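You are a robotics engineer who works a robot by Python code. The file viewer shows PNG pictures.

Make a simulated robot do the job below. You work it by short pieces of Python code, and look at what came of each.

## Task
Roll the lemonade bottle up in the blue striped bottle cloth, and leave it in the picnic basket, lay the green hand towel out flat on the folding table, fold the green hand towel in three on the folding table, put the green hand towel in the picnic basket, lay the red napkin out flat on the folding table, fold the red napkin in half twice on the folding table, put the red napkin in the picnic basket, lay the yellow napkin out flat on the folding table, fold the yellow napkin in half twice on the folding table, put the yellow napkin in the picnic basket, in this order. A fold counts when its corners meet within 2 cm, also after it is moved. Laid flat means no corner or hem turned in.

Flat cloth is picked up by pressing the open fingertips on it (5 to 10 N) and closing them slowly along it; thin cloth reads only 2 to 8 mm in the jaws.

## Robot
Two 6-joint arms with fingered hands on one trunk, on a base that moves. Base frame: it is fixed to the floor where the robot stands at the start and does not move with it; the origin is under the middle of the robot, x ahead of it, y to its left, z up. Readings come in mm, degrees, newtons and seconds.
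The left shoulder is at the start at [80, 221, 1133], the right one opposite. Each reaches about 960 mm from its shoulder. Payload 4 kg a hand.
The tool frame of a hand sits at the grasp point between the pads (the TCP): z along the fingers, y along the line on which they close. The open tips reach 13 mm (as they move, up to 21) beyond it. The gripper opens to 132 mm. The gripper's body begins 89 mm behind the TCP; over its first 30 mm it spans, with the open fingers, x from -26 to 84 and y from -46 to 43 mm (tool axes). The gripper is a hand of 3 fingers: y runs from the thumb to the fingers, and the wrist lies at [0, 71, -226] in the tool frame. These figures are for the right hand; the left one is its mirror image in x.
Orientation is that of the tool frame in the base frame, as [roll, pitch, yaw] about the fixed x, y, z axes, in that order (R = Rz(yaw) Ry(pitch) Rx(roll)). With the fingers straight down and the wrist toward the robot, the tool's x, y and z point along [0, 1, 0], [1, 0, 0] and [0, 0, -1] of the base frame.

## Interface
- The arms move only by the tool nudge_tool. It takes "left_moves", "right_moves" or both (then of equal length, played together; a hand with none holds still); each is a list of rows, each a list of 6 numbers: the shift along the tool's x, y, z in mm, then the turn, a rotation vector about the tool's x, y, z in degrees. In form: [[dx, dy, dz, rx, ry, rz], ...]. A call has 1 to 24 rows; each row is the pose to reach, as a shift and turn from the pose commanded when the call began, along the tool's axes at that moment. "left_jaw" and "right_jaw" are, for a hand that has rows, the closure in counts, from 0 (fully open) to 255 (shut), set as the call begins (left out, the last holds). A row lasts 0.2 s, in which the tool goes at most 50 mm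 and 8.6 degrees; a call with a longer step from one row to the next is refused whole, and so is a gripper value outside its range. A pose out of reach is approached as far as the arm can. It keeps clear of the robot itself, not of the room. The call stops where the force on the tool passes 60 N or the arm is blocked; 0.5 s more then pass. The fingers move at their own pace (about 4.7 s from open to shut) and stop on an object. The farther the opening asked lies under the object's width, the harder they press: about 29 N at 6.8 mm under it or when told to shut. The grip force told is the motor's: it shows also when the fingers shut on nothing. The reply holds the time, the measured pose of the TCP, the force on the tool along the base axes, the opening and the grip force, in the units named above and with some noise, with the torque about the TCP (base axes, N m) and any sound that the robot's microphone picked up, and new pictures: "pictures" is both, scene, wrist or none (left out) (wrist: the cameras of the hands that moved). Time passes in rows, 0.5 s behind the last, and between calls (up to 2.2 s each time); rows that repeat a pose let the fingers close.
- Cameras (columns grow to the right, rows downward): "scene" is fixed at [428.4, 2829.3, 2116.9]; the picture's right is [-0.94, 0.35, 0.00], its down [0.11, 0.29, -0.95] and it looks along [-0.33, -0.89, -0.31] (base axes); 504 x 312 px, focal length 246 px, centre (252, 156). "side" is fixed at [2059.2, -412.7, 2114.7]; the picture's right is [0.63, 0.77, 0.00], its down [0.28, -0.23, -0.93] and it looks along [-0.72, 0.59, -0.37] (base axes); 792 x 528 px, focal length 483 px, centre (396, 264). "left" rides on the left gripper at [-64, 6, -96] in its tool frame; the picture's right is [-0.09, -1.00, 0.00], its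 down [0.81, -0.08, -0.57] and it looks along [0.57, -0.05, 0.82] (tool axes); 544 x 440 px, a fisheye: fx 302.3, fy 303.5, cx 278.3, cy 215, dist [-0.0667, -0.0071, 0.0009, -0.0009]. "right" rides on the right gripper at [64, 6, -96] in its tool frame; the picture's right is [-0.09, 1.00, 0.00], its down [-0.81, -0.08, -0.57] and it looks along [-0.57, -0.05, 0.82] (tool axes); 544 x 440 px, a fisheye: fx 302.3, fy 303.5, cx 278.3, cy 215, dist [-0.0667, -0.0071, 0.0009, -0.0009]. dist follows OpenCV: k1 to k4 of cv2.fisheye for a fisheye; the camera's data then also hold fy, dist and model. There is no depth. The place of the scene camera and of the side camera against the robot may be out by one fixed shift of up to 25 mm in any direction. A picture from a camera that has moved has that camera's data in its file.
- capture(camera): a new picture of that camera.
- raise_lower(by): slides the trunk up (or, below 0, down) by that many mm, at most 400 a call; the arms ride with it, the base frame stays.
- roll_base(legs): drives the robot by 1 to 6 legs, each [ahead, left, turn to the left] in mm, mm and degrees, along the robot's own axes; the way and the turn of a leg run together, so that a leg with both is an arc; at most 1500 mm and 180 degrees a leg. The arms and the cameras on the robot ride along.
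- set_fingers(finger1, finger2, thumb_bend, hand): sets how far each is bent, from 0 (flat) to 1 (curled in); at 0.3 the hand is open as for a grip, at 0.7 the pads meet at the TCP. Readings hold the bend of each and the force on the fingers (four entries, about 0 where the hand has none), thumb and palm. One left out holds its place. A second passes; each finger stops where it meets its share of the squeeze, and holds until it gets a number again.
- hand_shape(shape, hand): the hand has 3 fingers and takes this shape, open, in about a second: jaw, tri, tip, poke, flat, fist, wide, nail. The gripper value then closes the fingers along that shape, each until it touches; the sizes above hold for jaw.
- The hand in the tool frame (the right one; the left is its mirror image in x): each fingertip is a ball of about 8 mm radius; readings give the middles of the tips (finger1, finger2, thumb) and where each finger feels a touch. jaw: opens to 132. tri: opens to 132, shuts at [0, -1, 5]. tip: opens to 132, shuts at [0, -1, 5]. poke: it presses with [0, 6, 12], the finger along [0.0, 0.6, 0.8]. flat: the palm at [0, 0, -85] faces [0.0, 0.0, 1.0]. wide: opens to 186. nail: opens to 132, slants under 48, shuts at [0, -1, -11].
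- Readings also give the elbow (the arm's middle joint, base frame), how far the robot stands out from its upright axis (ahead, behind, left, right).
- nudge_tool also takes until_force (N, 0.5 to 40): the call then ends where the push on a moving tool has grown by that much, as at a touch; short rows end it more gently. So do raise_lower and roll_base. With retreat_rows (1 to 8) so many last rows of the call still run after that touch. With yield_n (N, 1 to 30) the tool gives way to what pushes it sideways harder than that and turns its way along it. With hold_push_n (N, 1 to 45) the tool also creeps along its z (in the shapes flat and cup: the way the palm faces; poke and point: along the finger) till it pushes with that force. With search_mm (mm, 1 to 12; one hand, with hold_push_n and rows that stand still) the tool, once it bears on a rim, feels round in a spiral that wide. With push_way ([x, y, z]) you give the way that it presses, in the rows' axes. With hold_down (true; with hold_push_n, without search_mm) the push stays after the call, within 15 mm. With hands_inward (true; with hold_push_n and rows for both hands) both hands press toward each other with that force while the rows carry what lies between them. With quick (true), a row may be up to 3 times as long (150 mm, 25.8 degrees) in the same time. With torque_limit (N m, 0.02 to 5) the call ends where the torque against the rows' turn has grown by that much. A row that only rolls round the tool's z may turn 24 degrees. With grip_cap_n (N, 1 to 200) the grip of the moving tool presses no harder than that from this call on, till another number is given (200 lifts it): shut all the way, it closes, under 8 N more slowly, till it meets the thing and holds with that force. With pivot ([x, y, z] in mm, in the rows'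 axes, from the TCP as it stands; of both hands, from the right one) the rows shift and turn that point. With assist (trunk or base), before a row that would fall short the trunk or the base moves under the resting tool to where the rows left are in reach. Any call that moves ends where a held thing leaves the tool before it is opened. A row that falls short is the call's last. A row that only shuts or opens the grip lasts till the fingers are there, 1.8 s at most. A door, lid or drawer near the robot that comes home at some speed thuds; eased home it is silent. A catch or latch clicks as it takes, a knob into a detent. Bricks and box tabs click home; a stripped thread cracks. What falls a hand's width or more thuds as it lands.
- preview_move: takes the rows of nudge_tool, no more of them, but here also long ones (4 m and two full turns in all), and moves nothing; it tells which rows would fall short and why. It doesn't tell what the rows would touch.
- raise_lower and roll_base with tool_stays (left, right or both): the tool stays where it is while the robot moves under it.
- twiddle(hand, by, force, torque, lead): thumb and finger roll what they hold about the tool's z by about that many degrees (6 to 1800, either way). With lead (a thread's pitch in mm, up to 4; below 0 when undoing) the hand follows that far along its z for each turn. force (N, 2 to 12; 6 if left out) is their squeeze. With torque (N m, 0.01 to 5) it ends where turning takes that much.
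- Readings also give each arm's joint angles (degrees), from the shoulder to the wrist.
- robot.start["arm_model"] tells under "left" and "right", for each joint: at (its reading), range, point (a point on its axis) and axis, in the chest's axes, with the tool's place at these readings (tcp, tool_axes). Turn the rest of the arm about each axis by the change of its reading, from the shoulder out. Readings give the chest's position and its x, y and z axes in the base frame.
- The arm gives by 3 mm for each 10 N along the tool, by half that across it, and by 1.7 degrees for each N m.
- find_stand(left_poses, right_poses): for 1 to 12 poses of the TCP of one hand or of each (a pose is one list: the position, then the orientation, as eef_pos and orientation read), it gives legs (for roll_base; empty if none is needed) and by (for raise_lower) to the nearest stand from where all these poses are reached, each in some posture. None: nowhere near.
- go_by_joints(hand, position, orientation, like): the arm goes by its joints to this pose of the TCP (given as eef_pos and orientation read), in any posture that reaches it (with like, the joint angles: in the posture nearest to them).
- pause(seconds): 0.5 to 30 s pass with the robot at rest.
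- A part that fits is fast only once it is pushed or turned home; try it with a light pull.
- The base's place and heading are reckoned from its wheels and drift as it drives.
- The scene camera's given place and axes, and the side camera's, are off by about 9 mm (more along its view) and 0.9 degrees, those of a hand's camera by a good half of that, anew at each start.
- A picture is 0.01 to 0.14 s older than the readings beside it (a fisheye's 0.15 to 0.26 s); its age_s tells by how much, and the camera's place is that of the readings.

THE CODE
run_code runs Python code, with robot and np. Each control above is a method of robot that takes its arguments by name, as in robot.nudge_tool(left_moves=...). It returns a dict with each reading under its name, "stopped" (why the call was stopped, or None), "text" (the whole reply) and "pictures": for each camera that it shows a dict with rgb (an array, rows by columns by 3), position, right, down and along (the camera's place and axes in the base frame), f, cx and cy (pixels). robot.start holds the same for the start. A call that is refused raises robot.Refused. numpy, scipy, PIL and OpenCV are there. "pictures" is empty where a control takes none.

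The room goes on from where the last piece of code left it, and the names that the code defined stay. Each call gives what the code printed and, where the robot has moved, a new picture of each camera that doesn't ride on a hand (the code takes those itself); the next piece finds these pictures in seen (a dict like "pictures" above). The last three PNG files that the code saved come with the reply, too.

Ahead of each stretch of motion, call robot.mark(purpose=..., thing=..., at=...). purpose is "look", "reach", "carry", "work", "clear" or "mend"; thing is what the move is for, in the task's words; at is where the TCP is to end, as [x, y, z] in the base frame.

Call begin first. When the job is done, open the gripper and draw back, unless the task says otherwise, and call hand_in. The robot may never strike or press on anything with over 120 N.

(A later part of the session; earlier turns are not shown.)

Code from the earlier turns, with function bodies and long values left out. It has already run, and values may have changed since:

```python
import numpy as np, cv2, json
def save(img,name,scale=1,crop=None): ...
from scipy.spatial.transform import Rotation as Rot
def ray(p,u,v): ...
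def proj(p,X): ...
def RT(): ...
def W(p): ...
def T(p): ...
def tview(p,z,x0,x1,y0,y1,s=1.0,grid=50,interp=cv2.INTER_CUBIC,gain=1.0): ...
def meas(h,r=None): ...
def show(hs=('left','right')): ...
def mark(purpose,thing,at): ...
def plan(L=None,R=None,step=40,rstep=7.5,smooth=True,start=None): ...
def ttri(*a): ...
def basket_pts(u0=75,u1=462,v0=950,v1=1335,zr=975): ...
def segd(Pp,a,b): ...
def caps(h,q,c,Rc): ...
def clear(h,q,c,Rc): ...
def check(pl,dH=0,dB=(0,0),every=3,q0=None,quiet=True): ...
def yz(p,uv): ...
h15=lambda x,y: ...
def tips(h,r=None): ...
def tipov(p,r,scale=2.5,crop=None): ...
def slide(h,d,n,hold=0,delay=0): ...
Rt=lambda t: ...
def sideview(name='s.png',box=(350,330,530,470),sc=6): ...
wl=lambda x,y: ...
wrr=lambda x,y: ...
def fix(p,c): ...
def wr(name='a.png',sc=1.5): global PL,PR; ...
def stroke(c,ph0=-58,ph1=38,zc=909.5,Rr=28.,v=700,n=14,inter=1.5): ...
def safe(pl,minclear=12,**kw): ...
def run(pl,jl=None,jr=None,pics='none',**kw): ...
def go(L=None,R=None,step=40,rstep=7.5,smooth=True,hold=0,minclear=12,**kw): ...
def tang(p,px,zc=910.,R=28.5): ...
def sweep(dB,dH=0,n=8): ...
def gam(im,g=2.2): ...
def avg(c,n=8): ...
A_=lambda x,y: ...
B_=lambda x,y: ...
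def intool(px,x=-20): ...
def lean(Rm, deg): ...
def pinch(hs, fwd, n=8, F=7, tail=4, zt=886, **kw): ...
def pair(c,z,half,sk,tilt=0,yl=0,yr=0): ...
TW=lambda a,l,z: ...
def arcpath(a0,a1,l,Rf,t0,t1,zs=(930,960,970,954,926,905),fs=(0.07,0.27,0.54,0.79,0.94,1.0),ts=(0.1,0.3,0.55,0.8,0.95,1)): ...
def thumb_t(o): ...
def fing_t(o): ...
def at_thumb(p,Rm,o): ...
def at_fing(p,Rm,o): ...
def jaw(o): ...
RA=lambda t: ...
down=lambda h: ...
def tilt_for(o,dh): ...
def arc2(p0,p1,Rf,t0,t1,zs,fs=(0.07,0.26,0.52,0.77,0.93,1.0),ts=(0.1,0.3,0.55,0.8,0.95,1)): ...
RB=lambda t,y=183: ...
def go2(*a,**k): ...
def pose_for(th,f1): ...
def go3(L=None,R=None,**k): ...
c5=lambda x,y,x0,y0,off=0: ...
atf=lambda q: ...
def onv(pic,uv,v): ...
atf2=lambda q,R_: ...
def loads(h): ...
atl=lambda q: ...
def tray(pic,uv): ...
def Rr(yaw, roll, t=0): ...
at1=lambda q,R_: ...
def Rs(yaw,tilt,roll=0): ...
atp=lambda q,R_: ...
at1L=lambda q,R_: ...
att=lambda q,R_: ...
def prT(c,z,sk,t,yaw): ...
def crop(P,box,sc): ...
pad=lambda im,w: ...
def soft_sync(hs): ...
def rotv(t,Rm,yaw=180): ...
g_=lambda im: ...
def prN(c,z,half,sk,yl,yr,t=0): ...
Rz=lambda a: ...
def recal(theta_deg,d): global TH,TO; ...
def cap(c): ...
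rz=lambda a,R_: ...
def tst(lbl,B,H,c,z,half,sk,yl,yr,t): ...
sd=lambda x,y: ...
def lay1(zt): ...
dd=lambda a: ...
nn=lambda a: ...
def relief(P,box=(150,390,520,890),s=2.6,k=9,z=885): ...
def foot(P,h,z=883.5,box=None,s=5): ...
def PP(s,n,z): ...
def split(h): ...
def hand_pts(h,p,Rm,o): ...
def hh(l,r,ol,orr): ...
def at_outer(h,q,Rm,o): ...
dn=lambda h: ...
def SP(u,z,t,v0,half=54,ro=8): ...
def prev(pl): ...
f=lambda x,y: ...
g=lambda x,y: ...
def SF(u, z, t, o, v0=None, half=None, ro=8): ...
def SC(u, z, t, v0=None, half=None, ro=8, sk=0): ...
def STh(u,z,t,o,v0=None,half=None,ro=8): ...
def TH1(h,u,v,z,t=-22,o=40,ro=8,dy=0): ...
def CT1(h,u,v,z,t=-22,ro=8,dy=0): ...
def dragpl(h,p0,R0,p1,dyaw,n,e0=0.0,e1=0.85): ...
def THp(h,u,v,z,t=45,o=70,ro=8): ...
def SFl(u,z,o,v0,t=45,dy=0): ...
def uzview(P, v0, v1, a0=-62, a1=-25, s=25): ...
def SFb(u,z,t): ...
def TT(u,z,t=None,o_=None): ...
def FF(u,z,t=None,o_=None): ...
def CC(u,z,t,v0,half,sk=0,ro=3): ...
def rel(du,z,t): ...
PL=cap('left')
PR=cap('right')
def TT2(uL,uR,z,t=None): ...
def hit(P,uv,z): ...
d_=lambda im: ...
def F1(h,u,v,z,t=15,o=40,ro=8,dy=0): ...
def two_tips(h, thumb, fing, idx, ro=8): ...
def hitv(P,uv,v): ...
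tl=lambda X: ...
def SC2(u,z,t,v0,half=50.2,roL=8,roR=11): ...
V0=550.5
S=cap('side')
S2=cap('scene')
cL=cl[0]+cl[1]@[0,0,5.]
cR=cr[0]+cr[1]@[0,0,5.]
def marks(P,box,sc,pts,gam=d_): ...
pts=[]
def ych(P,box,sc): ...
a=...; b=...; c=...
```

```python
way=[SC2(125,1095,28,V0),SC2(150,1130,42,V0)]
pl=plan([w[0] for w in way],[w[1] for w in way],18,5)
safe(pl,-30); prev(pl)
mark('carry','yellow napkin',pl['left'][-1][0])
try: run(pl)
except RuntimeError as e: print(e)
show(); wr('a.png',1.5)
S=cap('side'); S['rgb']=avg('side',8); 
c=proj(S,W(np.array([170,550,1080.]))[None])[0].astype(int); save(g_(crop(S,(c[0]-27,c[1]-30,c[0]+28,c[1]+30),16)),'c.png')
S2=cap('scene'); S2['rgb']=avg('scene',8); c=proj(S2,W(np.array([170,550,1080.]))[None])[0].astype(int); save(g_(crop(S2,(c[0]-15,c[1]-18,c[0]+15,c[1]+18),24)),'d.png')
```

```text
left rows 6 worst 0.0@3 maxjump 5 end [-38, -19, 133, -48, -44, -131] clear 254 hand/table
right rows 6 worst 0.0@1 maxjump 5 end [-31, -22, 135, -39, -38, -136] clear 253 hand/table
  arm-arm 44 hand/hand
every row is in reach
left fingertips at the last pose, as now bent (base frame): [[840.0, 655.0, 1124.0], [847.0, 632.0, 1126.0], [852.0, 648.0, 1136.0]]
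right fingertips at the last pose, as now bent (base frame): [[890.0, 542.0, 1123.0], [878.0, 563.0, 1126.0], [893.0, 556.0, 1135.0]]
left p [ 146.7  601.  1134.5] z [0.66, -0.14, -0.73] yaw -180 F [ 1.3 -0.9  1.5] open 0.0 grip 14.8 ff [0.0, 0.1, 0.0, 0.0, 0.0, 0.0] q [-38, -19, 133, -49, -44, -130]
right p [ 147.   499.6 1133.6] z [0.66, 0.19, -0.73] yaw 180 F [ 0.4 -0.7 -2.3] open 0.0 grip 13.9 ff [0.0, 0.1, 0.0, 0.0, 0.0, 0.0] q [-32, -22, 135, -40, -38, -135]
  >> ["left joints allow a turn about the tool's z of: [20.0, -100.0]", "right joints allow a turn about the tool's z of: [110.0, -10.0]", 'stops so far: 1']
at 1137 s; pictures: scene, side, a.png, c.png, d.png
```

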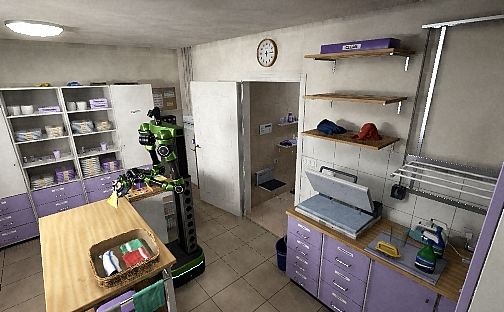

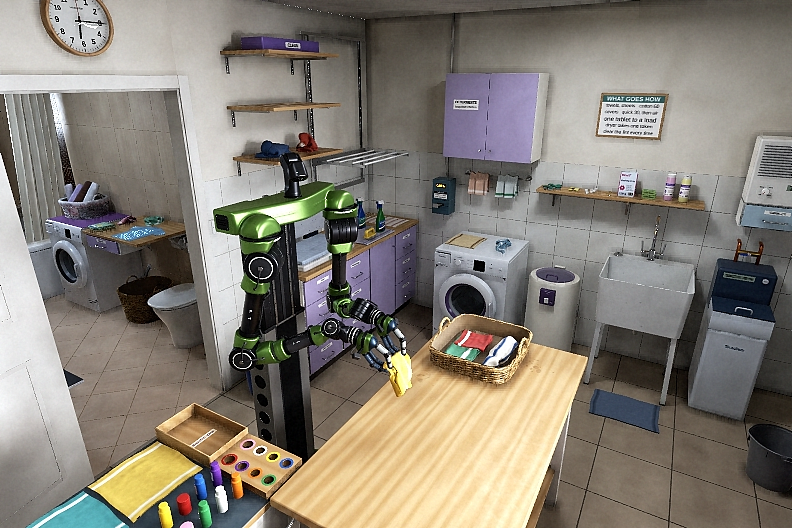

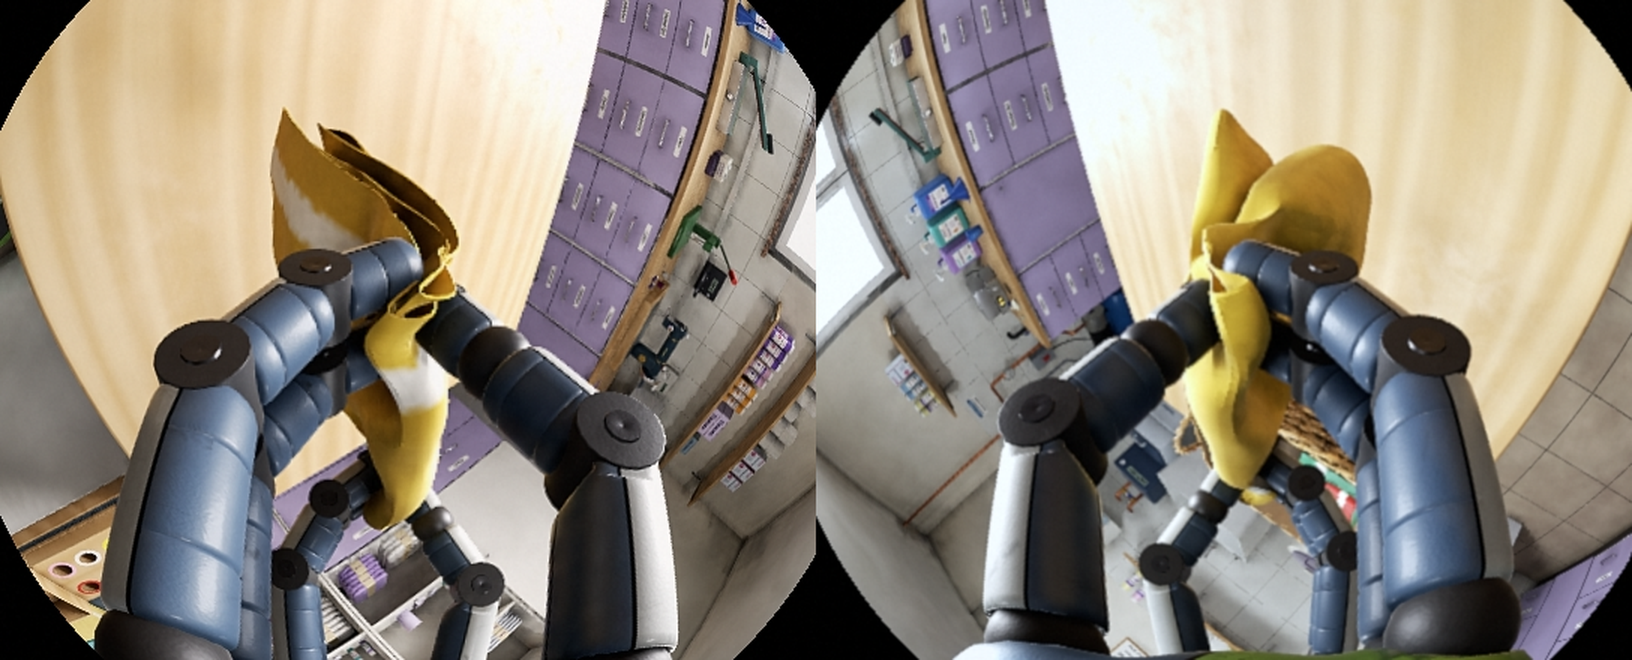

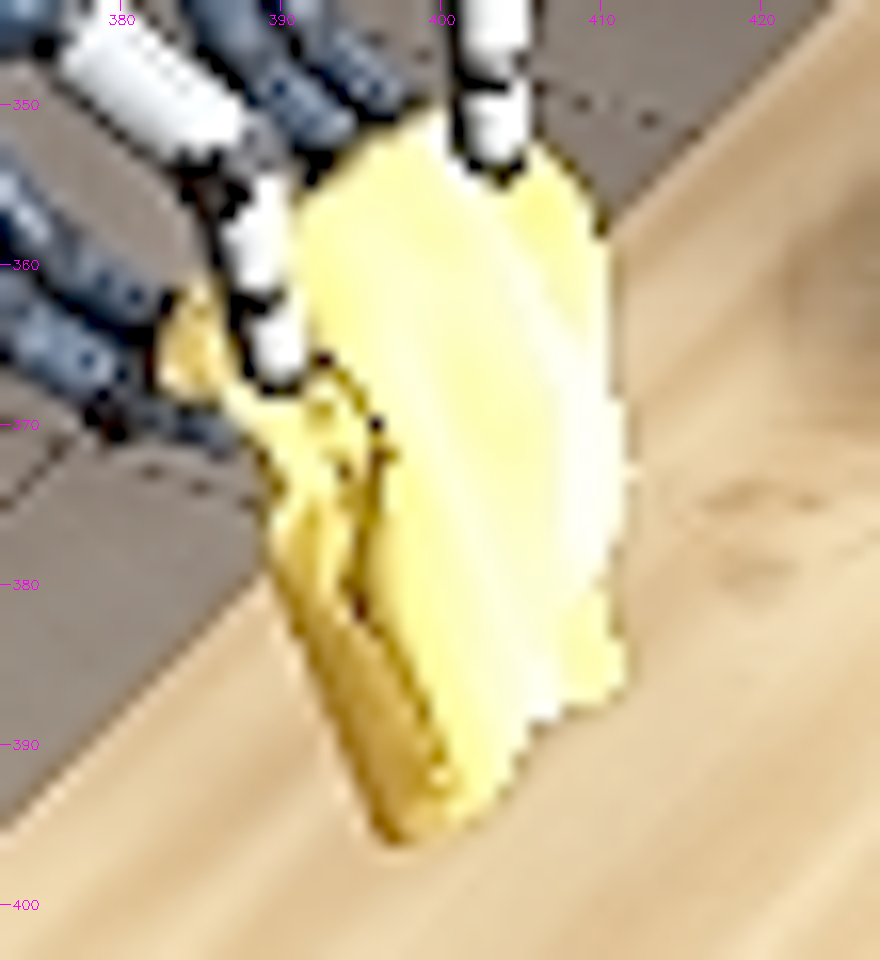

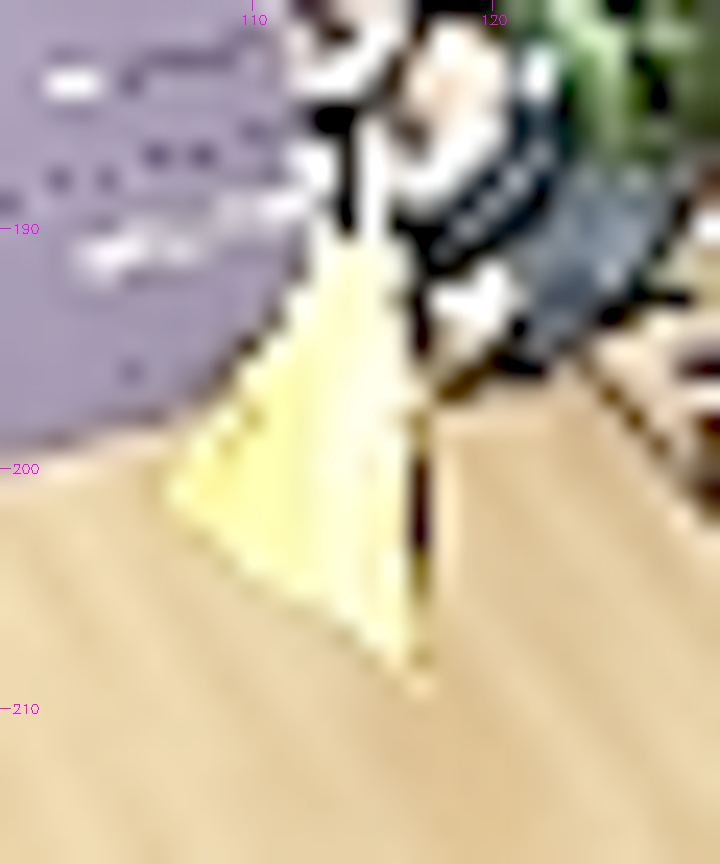

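```python
cl=meas('left'); cr=meas('right'); cL=cl[0]+cl[1]@[0,0,5.]; cR=cr[0]+cr[1]@[0,0,5.]
for nm,a,b,c in [('L1',(PL,f(284,107)),(S,(411.7,386.3)),cL),('L1 scene',(PL,f(284,107)),(S2,(117.5,209)),cL),('L2',(PL,f(319,123)),(S,(412,372.5)),cL),('L4',(PL,f(335,128)),(S,(412,372.5)),cL),('fold top',(PR,g(1223,110)),(S,(400,394)),cR),('fold top sc',(PR,g(1223,110)),(S2,(107,200.3)),cR),('fold bot',(PR,g(1330,145)),(S,(397,396.3)),cR)]:
    X,e=ttri(a,b); print(nm,X,e,'len',np.linalg.norm(X-c).round(1))
PL['rgb']=avg('left',6);PR['rgb']=avg('right',6)
save(np.hstack([g_(crop(PL,(170,62,320,262),5)),g_(crop(PR,(235,62,385,262),5))]),'b.png')
```

```text
L1 [184.  615.9 990.5] [1.4 1.4] len 145.2
L1 scene [ 175.8  620.2 1013.2] [3.9 3.9] len 122.1
L2 [ 176.   624.6 1044.7] [4.4 4.4] len 93.2
L4 [ 179.7  621.5 1048.3] [2.5 2.5] len 90.3
fold top [ 214.4  476.4 1057.2] [2.9 2.9] len 100.0
fold top sc [ 221.5  479.3 1056.9] [3.1 3.1] len 104.3
fold bot [ 186.1  502.5 1018.1] [1.2 1.2] len 117.5
at 1137 s; pictures: b.png
```

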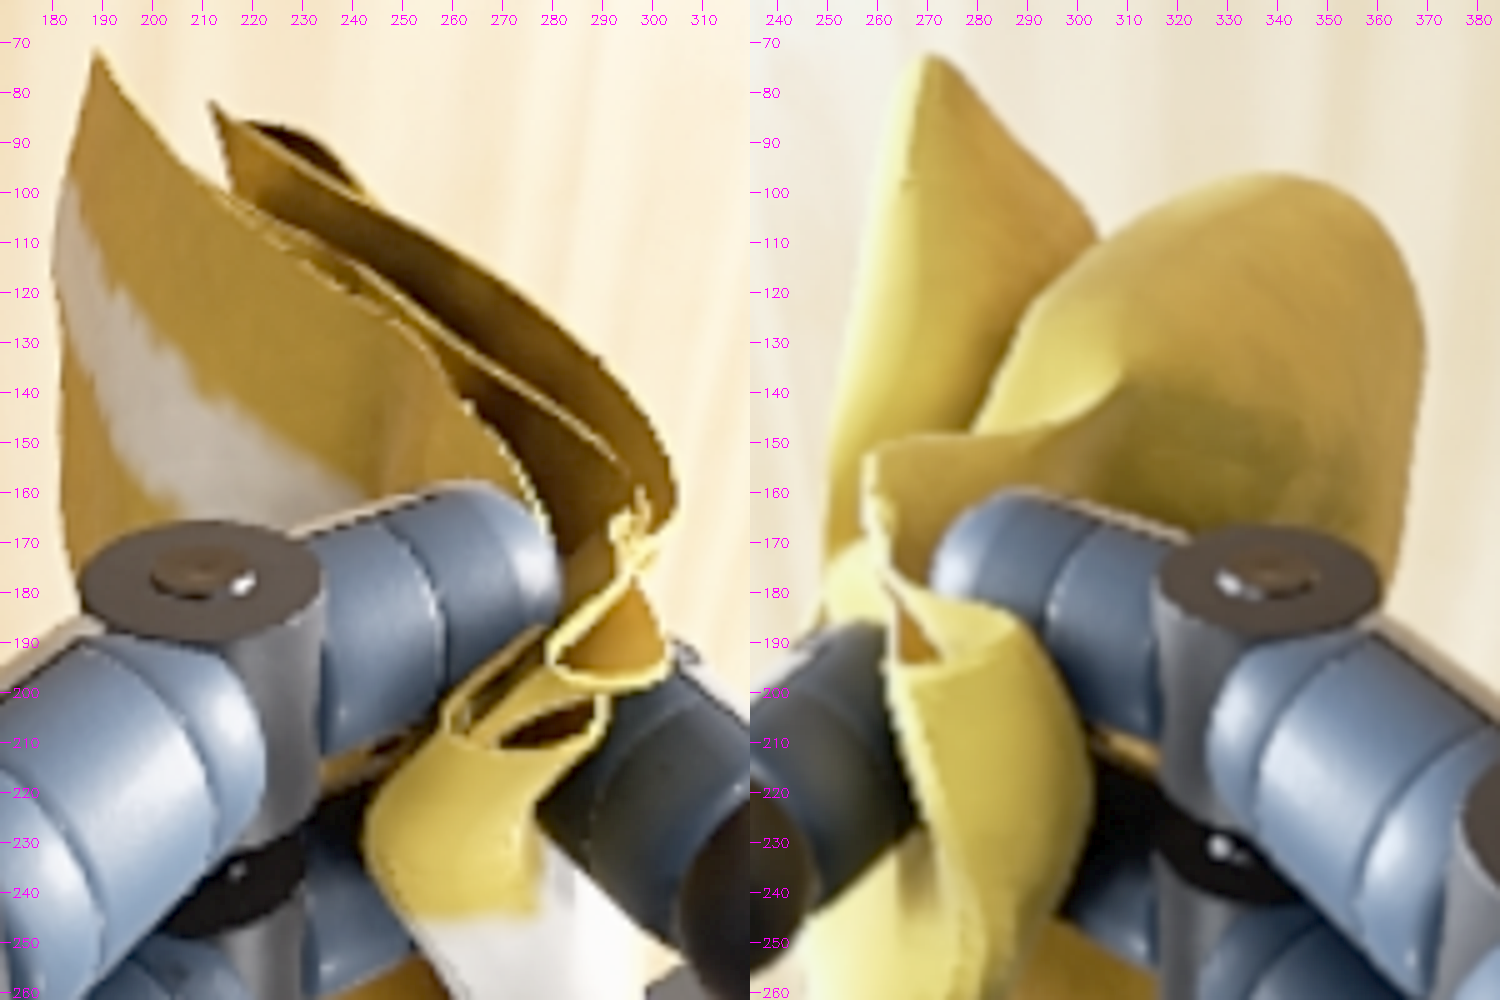

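```python
def SB(u,z,t,b=0,v0=None,half=50.2,roL=8,roR=11):
    v0=V0 if v0 is None else v0; Rb=Rot.from_euler('x',b,degrees=True).as_matrix(); out=[]
    for sg,ro in((1,roL),(-1,roR)):
        Rm=Rb@rotv(t,Rr(180,-sg*ro)); out.append((np.array([u,v0,z],float)+Rb@[0,sg*half,0]-Rm@[0,0,5.],Rm))
    return out
def pp(way,step,rstep=5): return plan([w[0] for w in way],[w[1] for w in way],step,rstep)
full=[SB(60,1085,42,2),SB(-40,1050,42,5),SB(-62,1020,42,6),SB(-62,986,42,6),SB(50,984,42,6),SB(20,968,42,4),SB(-10,940,42,2),SB(-26,910,42,0),SB(20,909,35),SB(100,908,25),SB(160,905,10)]
safe(pp(full,20),-30)
pl=pp(full[:4],[24,22,16,12]); safe(pl,-30); prev(pl)
```

```text
left rows 35 worst 0.0@27 maxjump 14 end [-26, -8, 100, -20, -46, -144] clear 80 hand/table
right rows 35 worst 0.0@13 maxjump 16 end [-22, -9, 102, -12, -43, -150] clear 79 hand/table
  arm-arm 44 hand/hand
left rows 15 worst 0.0@0 maxjump 7 end [-97, -34, 119, -82, -91, -85] clear 193 hand/table
right rows 15 worst 0.0@9 maxjump 9 end [-100, -41, 119, -83, -90, -63] clear 180 hand/table
  arm-arm 44 hand/hand
every row is in reach
left fingertips at the last pose, as now bent (base frame): [[647.0, 569.0, 986.0], [653.0, 546.0, 986.0], [659.0, 561.0, 997.0]]
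right fingertips at the last pose, as now bent (base frame): [[697.0, 457.0, 973.0], [684.0, 477.0, 977.0], [700.0, 470.0, 986.0]]
at 1137 s; pictures: scene, side
```

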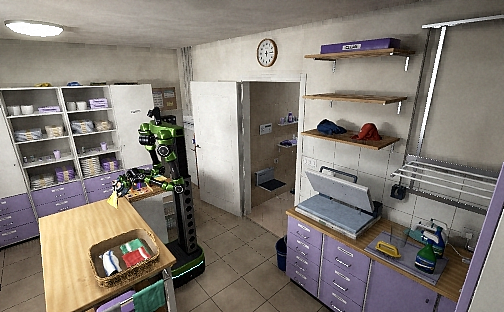

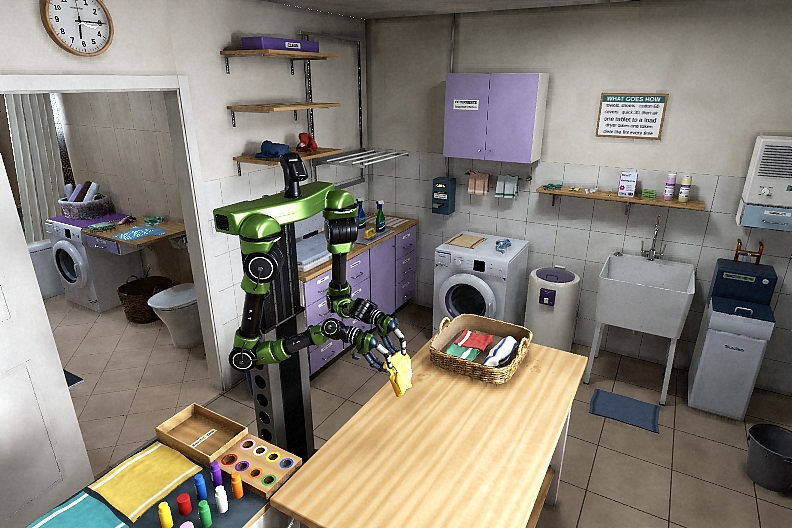

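```python
mark('mend','yellow napkin',pl['left'][-1][0])
try: run(pl)
except RuntimeError as e: print(e)
show(); wr('a.png',1.5)
def sidec(c3,name='c.png',r=30,sc=15):
    global S
    S=cap('side'); S['rgb']=avg('side',6); c=proj(S,W(np.array(c3,float))[None])[0].astype(int); save(g_(crop(S,(c[0]-r,c[1]-r,c[0]+r,c[1]+r),sc)),name)
sidec((-30,550,930))
```

```text
left p [-65.6 600.9 995.3] z [0.66, -0.06, -0.75] yaw 175 F [ 1.3 -0.9  1.4] open 0.0 grip 13.8 ff [0.0, 0.0, 0.0, 0.0, 0.0, 0.0] q [-98, -34, 119, -82, -92, -85]
right p [-64.9 499.5 984.2] z [0.66, 0.27, -0.71] yaw 175 F [ 0.9 -0.6 -1.5] open 0.0 grip 14.3 ff [0.0, 0.0, 0.0, 0.1, 0.0, 0.0] q [-101, -41, 119, -83, -90, -63]
  >> ["left joints allow a turn about the tool's z of: [70.0, -40.0]", "right joints allow a turn about the tool's z of: [280.0, -70.0]", 'stops so far: 1']
at 1141 s; pictures: scene, side, a.png, c.png
```

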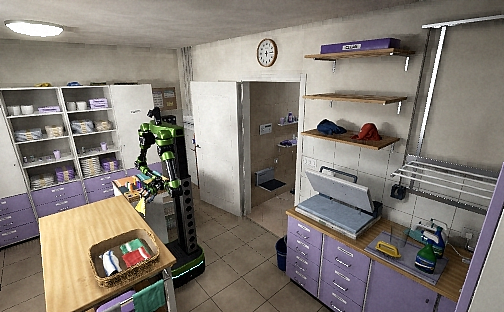

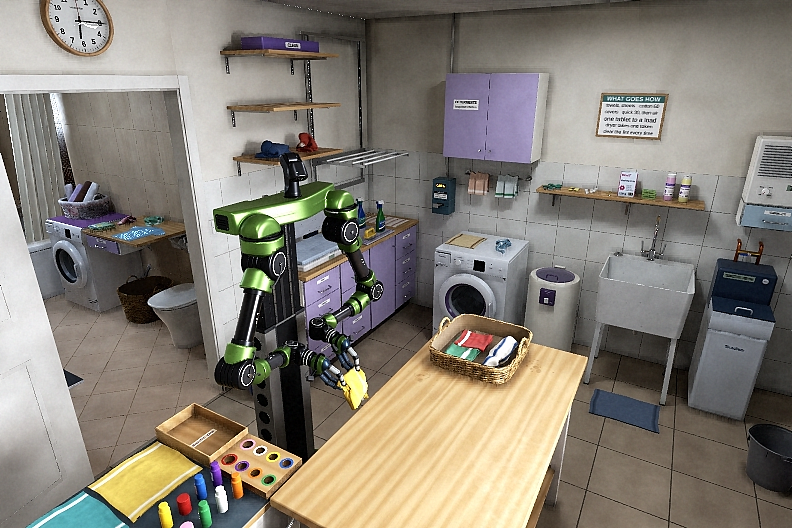

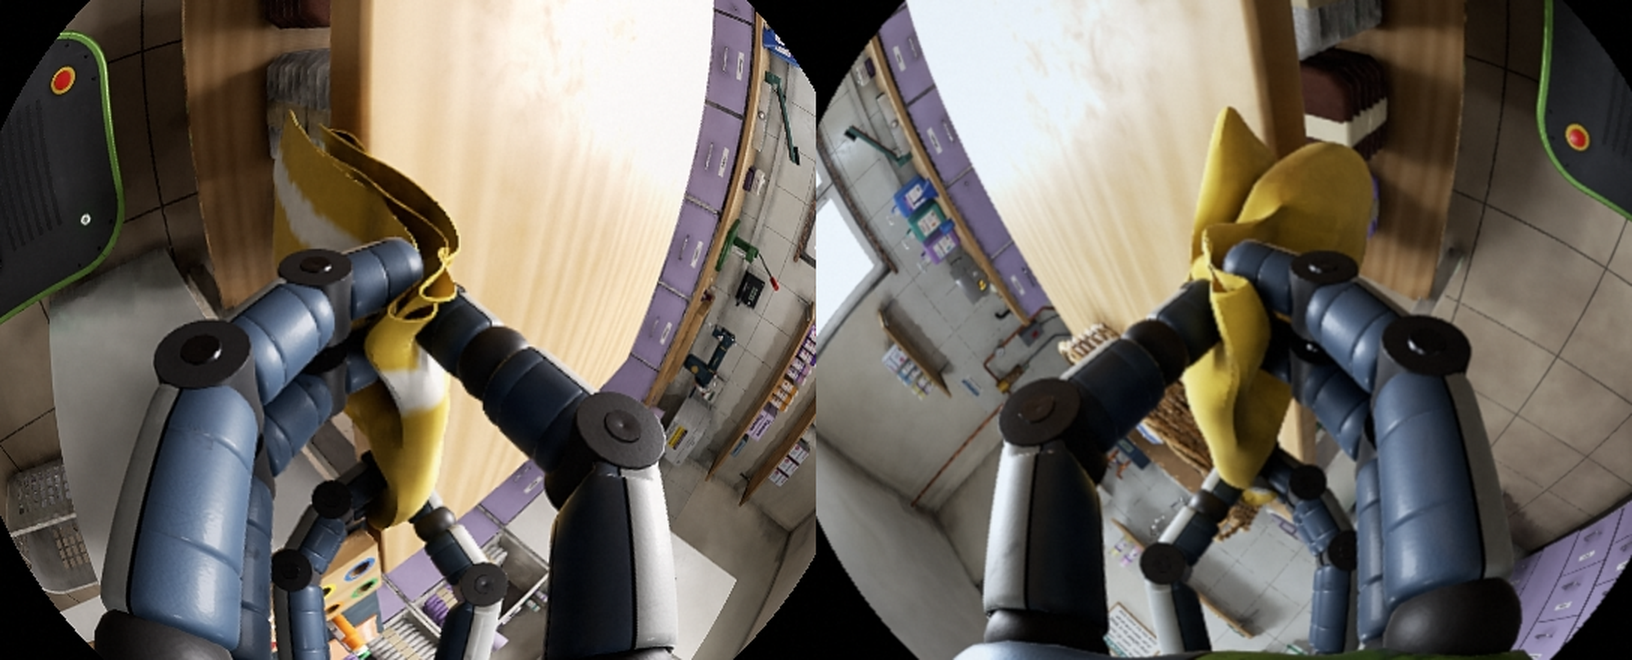

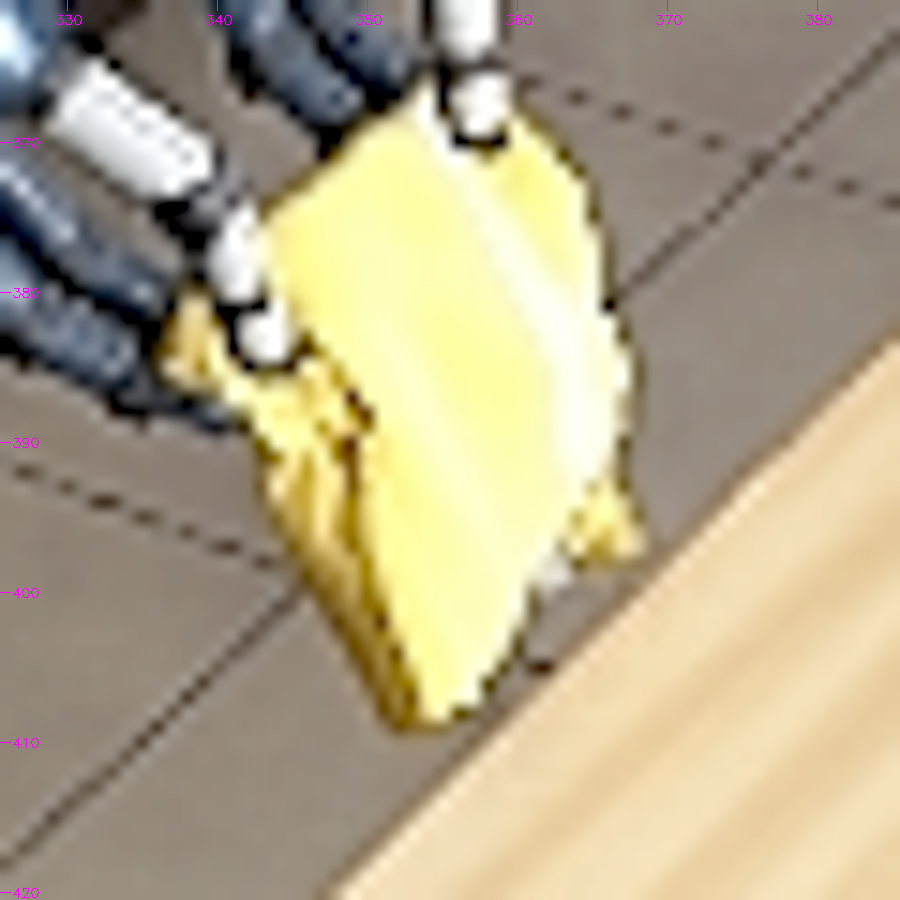

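```python
def cpts():
    out=[]
    for h in('left','right'): p,Rm=meas(h); out.append(p+Rm@[0,0,5.])
    return out
cL,cR=cpts()
for nm,a,b,c in [('L1',(PL,f(291,109)),(S,(368.6,397)),cL),('L3',(PL,f(319,124)),(S,(367.3,390)),cL),('L3',(PL,f(319,124)),(S,(367.8,386)),cL),('fold top',(PR,g(1228,105)),(S,(355,408.5)),cR),('fold bot',(PR,g(1335,141)),(S,(352.5,409)),cR)]:
    X,e=ttri(a,b); print(nm,X,e,'len',np.linalg.norm(X-c).round(1))
def onray(P,uv,c,L):
    o_,d=ray(P,*uv); o_=T(o_); d=RT().T@d; d=d/np.linalg.norm(d); w=o_-c; b=w@d; t=-b+np.sqrt(b*b-w@w+L*L); return (o_+t*d).round(1)
print([onray(PL,f(319,124),cL,L) for L in (95,105,112)]); print([onray(PR,g(1228,105),cR,L) for L in (100,108)]); print([onray(PR,g(1335,141),cR,L) for L in (105,118)])
```

```text
L1 [-25.  628.3 853.1] [0.5 0.5] len 146.0
L3 [-28.9 625.8 888.5] [0.1 0.1] len 111.2
L3 [-33.7 631.4 901.9] [3.5 3.5] len 99.0
fold top [  5.8 486.9 901.3] [0.1 0.1] len 105.1
fold bot [-26.7 514.3 867.1] [0.3 0.3] len 119.6
[array([-38.1, 630. , 904.5]), array([-32.4, 627.3, 894.5]), array([-28.6, 625.5, 887.7])]
[array([  2. , 484.6, 905.2]), array([  8.1, 488.3, 899.1])]
[array([-34.3, 506. , 879.4]), array([-27.6, 513.1, 868.3])]
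at 1141 s; pictures: none, as the robot has not moved
```

```python
pl=pp([SB(-45,989,42,8),SB(-10,989,42,8),SB(30,988,42,8)],10); safe(pl,-30)
mark('mend','yellow napkin',pl['left'][-1][0])
try: run(pl)
except RuntimeError as e: print(e)
show(); wr('a.png',1.5); sidec((30,550,930))
```

```text
left rows 10 worst 0.0@0 maxjump 4 end [-67, -31, 118, -82, -61, -94] clear 160 hand/table
right rows 10 worst 0.0@2 maxjump 5 end [-54, -38, 117, -92, -45, -64] clear 137 cam/table
  arm-arm 44 hand/hand
left p [ 26.1 600.5 999.1] z [0.66, -0.04, -0.75] yaw 173 F [ 0.6 -1.1  1.1] open 0.0 grip 13.8 ff [0.0, 0.0, 0.1, 0.0, 0.1, 0.0] q [-67, -31, 118, -82, -62, -94]
right p [ 26.6 498.8 984.4] z [0.66, 0.29, -0.7] yaw 173 F [ 0.3  0.2 -1.9] open 0.0 grip 13.8 ff [0.0, 0.1, 0.0, 0.0, 0.0, 0.0] q [-55, -38, 117, -93, -45, -64]
  >> ["left joints allow a turn about the tool's z of: [40.0, -90.0]", "right joints allow a turn about the tool's z of: [310.0, -30.0]", 'stops so far: 1']
at 1144 s; pictures: scene, side, a.png, c.png
```

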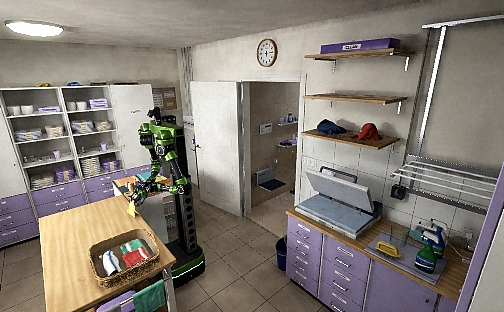

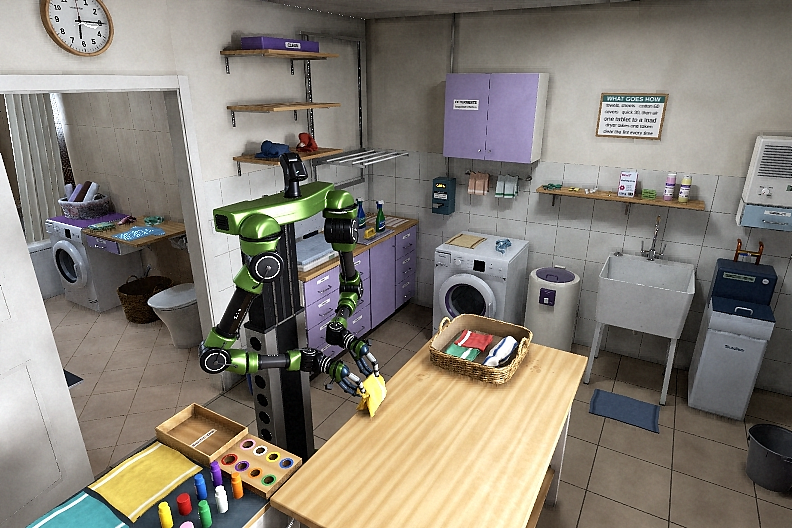

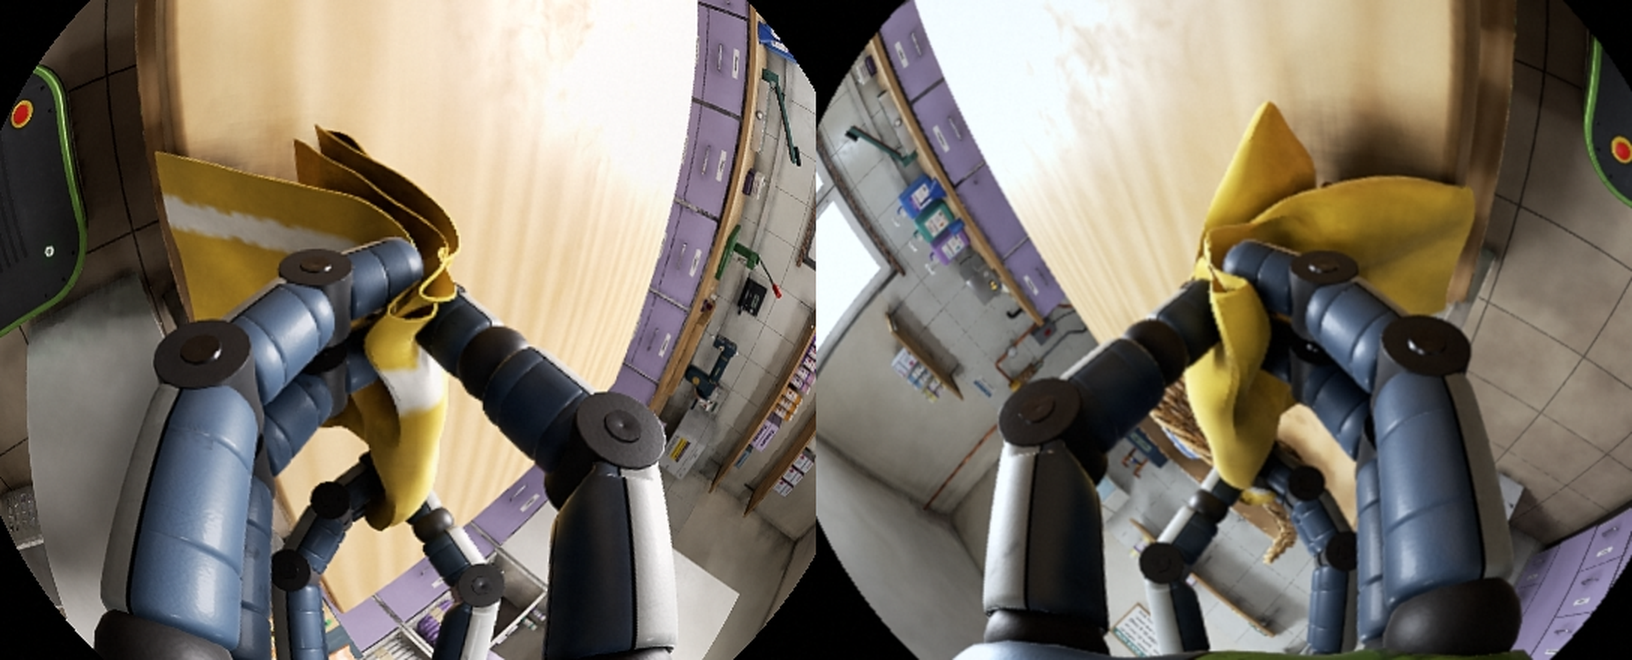

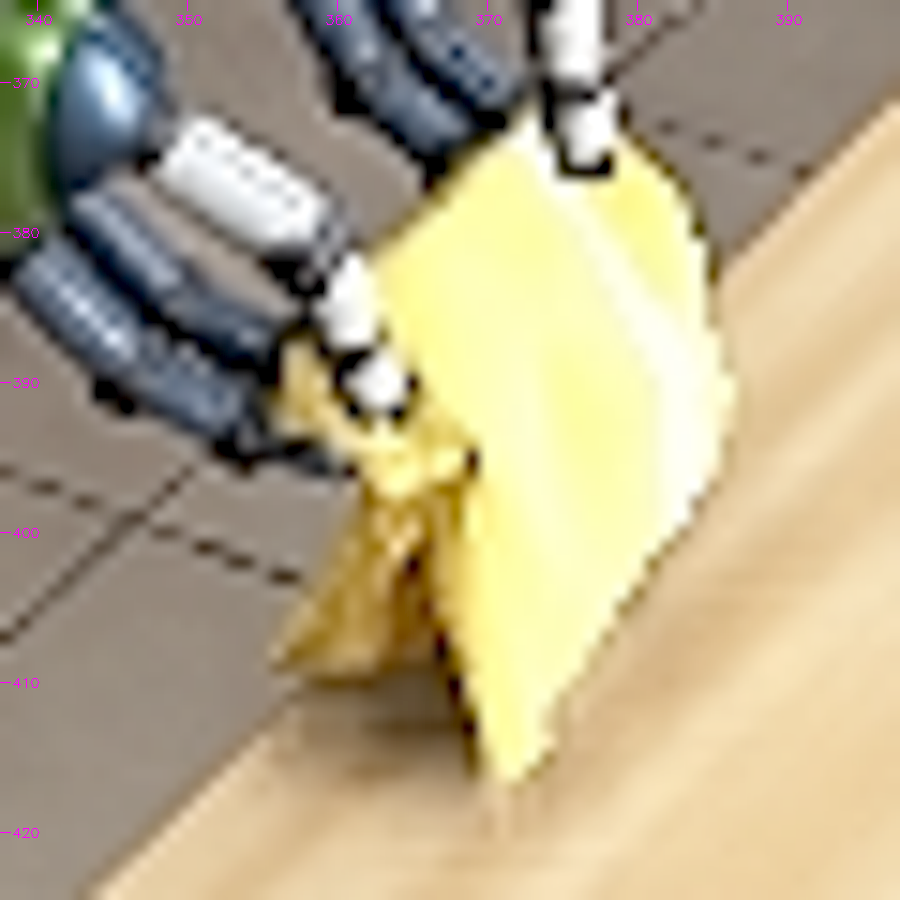

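```python
pl=pp([SB(45,993,20,5),SB(58,996,-5,3),SB(68,995,-22,2)],10,6); safe(pl,-30); prev(pl)
mark('mend','yellow napkin',pl['left'][-1][0])
try: run(pl)
except RuntimeError as e: print(e)
show(); wr('a.png',1.5); sidec((50,550,930))
```

```text
left rows 11 worst 0.0@0 maxjump 10 end [-25, 0, 112, -4, -94, -152] clear 165 hand/table
right rows 11 worst 0.0@7 maxjump 19 end [-18, -3, 114, 4, -90, -155] clear 146 cam/table
  arm-arm 44 hand/hand
every row is in reach
left fingertips at the last pose, as now bent (base frame): [[761.0, 620.0, 996.0], [771.0, 598.0, 1000.0], [779.0, 615.0, 994.0]]
right fingertips at the last pose, as now bent (base frame): [[812.0, 507.0, 992.0], [803.0, 529.0, 996.0], [820.0, 524.0, 990.0]]
left p [  69.7  601.2 1002.2] z [-0.37, -0.11, -0.92] yaw -179 F [-0.9 -0.1 -0.6] open 0.0 grip 14.1 ff [0.1, 0.0, 0.1, 0.0, 0.0, 0.0] q [-25, 0, 113, -4, -94, -152]
right p [ 69.9 499.6 998. ] z [-0.37, 0.22, -0.9] yaw -179 F [-0.7  1.7  0. ] open 0.0 grip 14.5 ff [0.0, 0.1, 0.0, 0.1, 0.0, 0.0] q [-18, -3, 115, 4, -91, -155]
  >> ["left joints allow a turn about the tool's z of: [20.0, -40.0]", "right joints allow a turn about the tool's z of: [50.0, -10.0]", 'stops so far: 1']
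at 1147 s; pictures: scene, side, a.png, c.png
```

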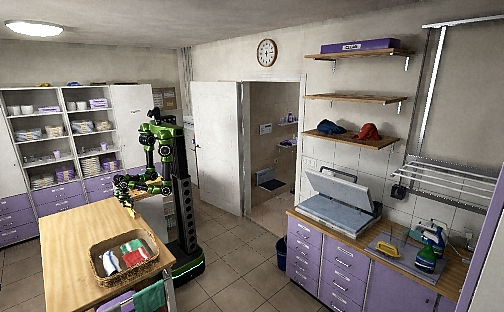

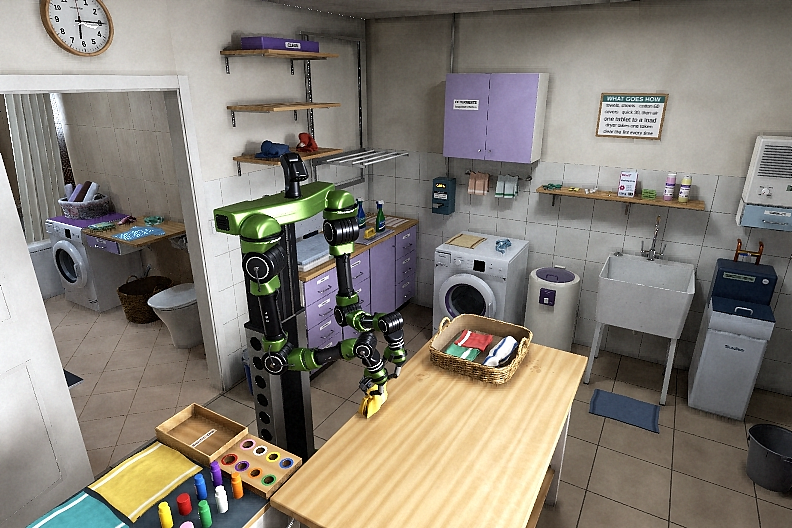

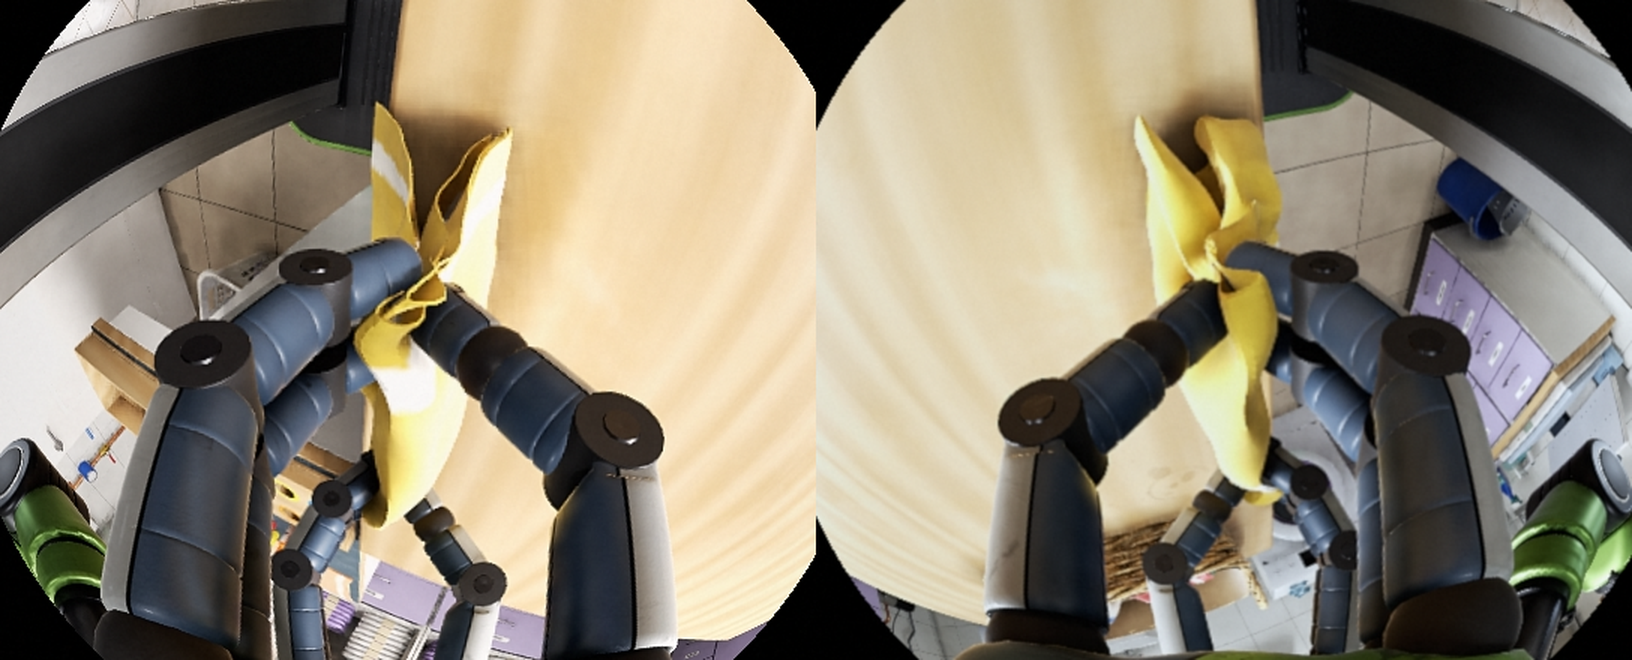

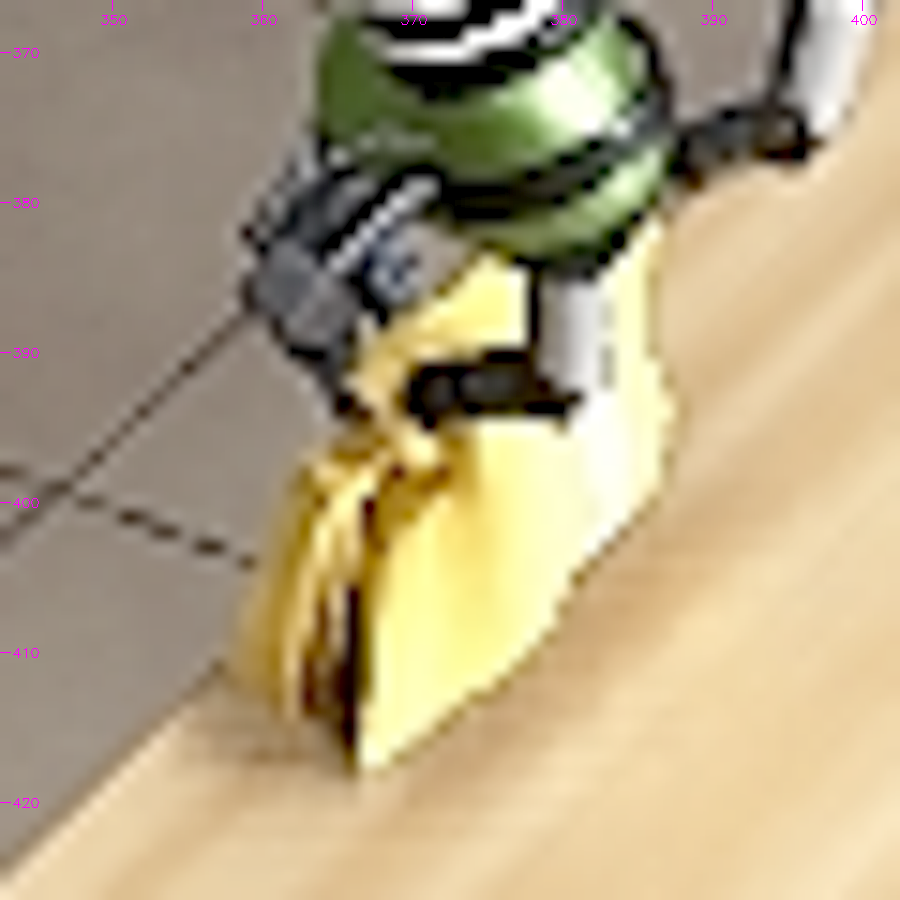

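```python
pl=pp([SB(102,986,-25,1.5),SB(145,969,-28,1),SB(175,947,-30,0),SB(192,925,-30,0),SB(198,909,-30,0)],[9,11,11,10,7],5); safe(pl,-14)
mark('mend','yellow napkin',pl['left'][-1][0])
try: run(pl)
except RuntimeError as e: print(e)
show(); wr('a.png',1.5)
a=g_(tview(PL,885,20,260,455,655,s=3.5,grid=20)); b=g_(tview(PR,885,20,260,455,655,s=3.5,grid=20))
save(np.hstack([a,b]),'b.png')
```

```text
left rows 17 worst 0.0@7 maxjump 3 end [-17, 22, 67, 3, -78, -159] clear 82 hand/table
right rows 17 worst 0.0@11 maxjump 3 end [-13, 21, 69, 6, -78, -161] clear 81 hand/table
  arm-arm 44 hand/hand
left p [201.4 601.3 913.9] z [-0.5, -0.14, -0.86] yaw 180 F [-1.7  0.  -0.1] open 0.0 grip 14.3 ff [0.1, 0.0, 0.1, 0.0, 0.0, 0.1] q [-16, 22, 68, 3, -79, -159]
right p [201.2 499.9 913.1] z [-0.49, 0.19, -0.85] yaw 180 F [-1.   2.6  1.3] open 0.0 grip 14.0 ff [0.0, 0.0, 0.1, 0.0, 0.0, 0.1] q [-14, 20, 70, 6, -78, -161]
  >> ["left joints allow a turn about the tool's z of: [10.0, -80.0]", "right joints allow a turn about the tool's z of: [90.0, -10.0]", 'stops so far: 1']
at 1151 s; pictures: scene, side, a.png, b.png
```

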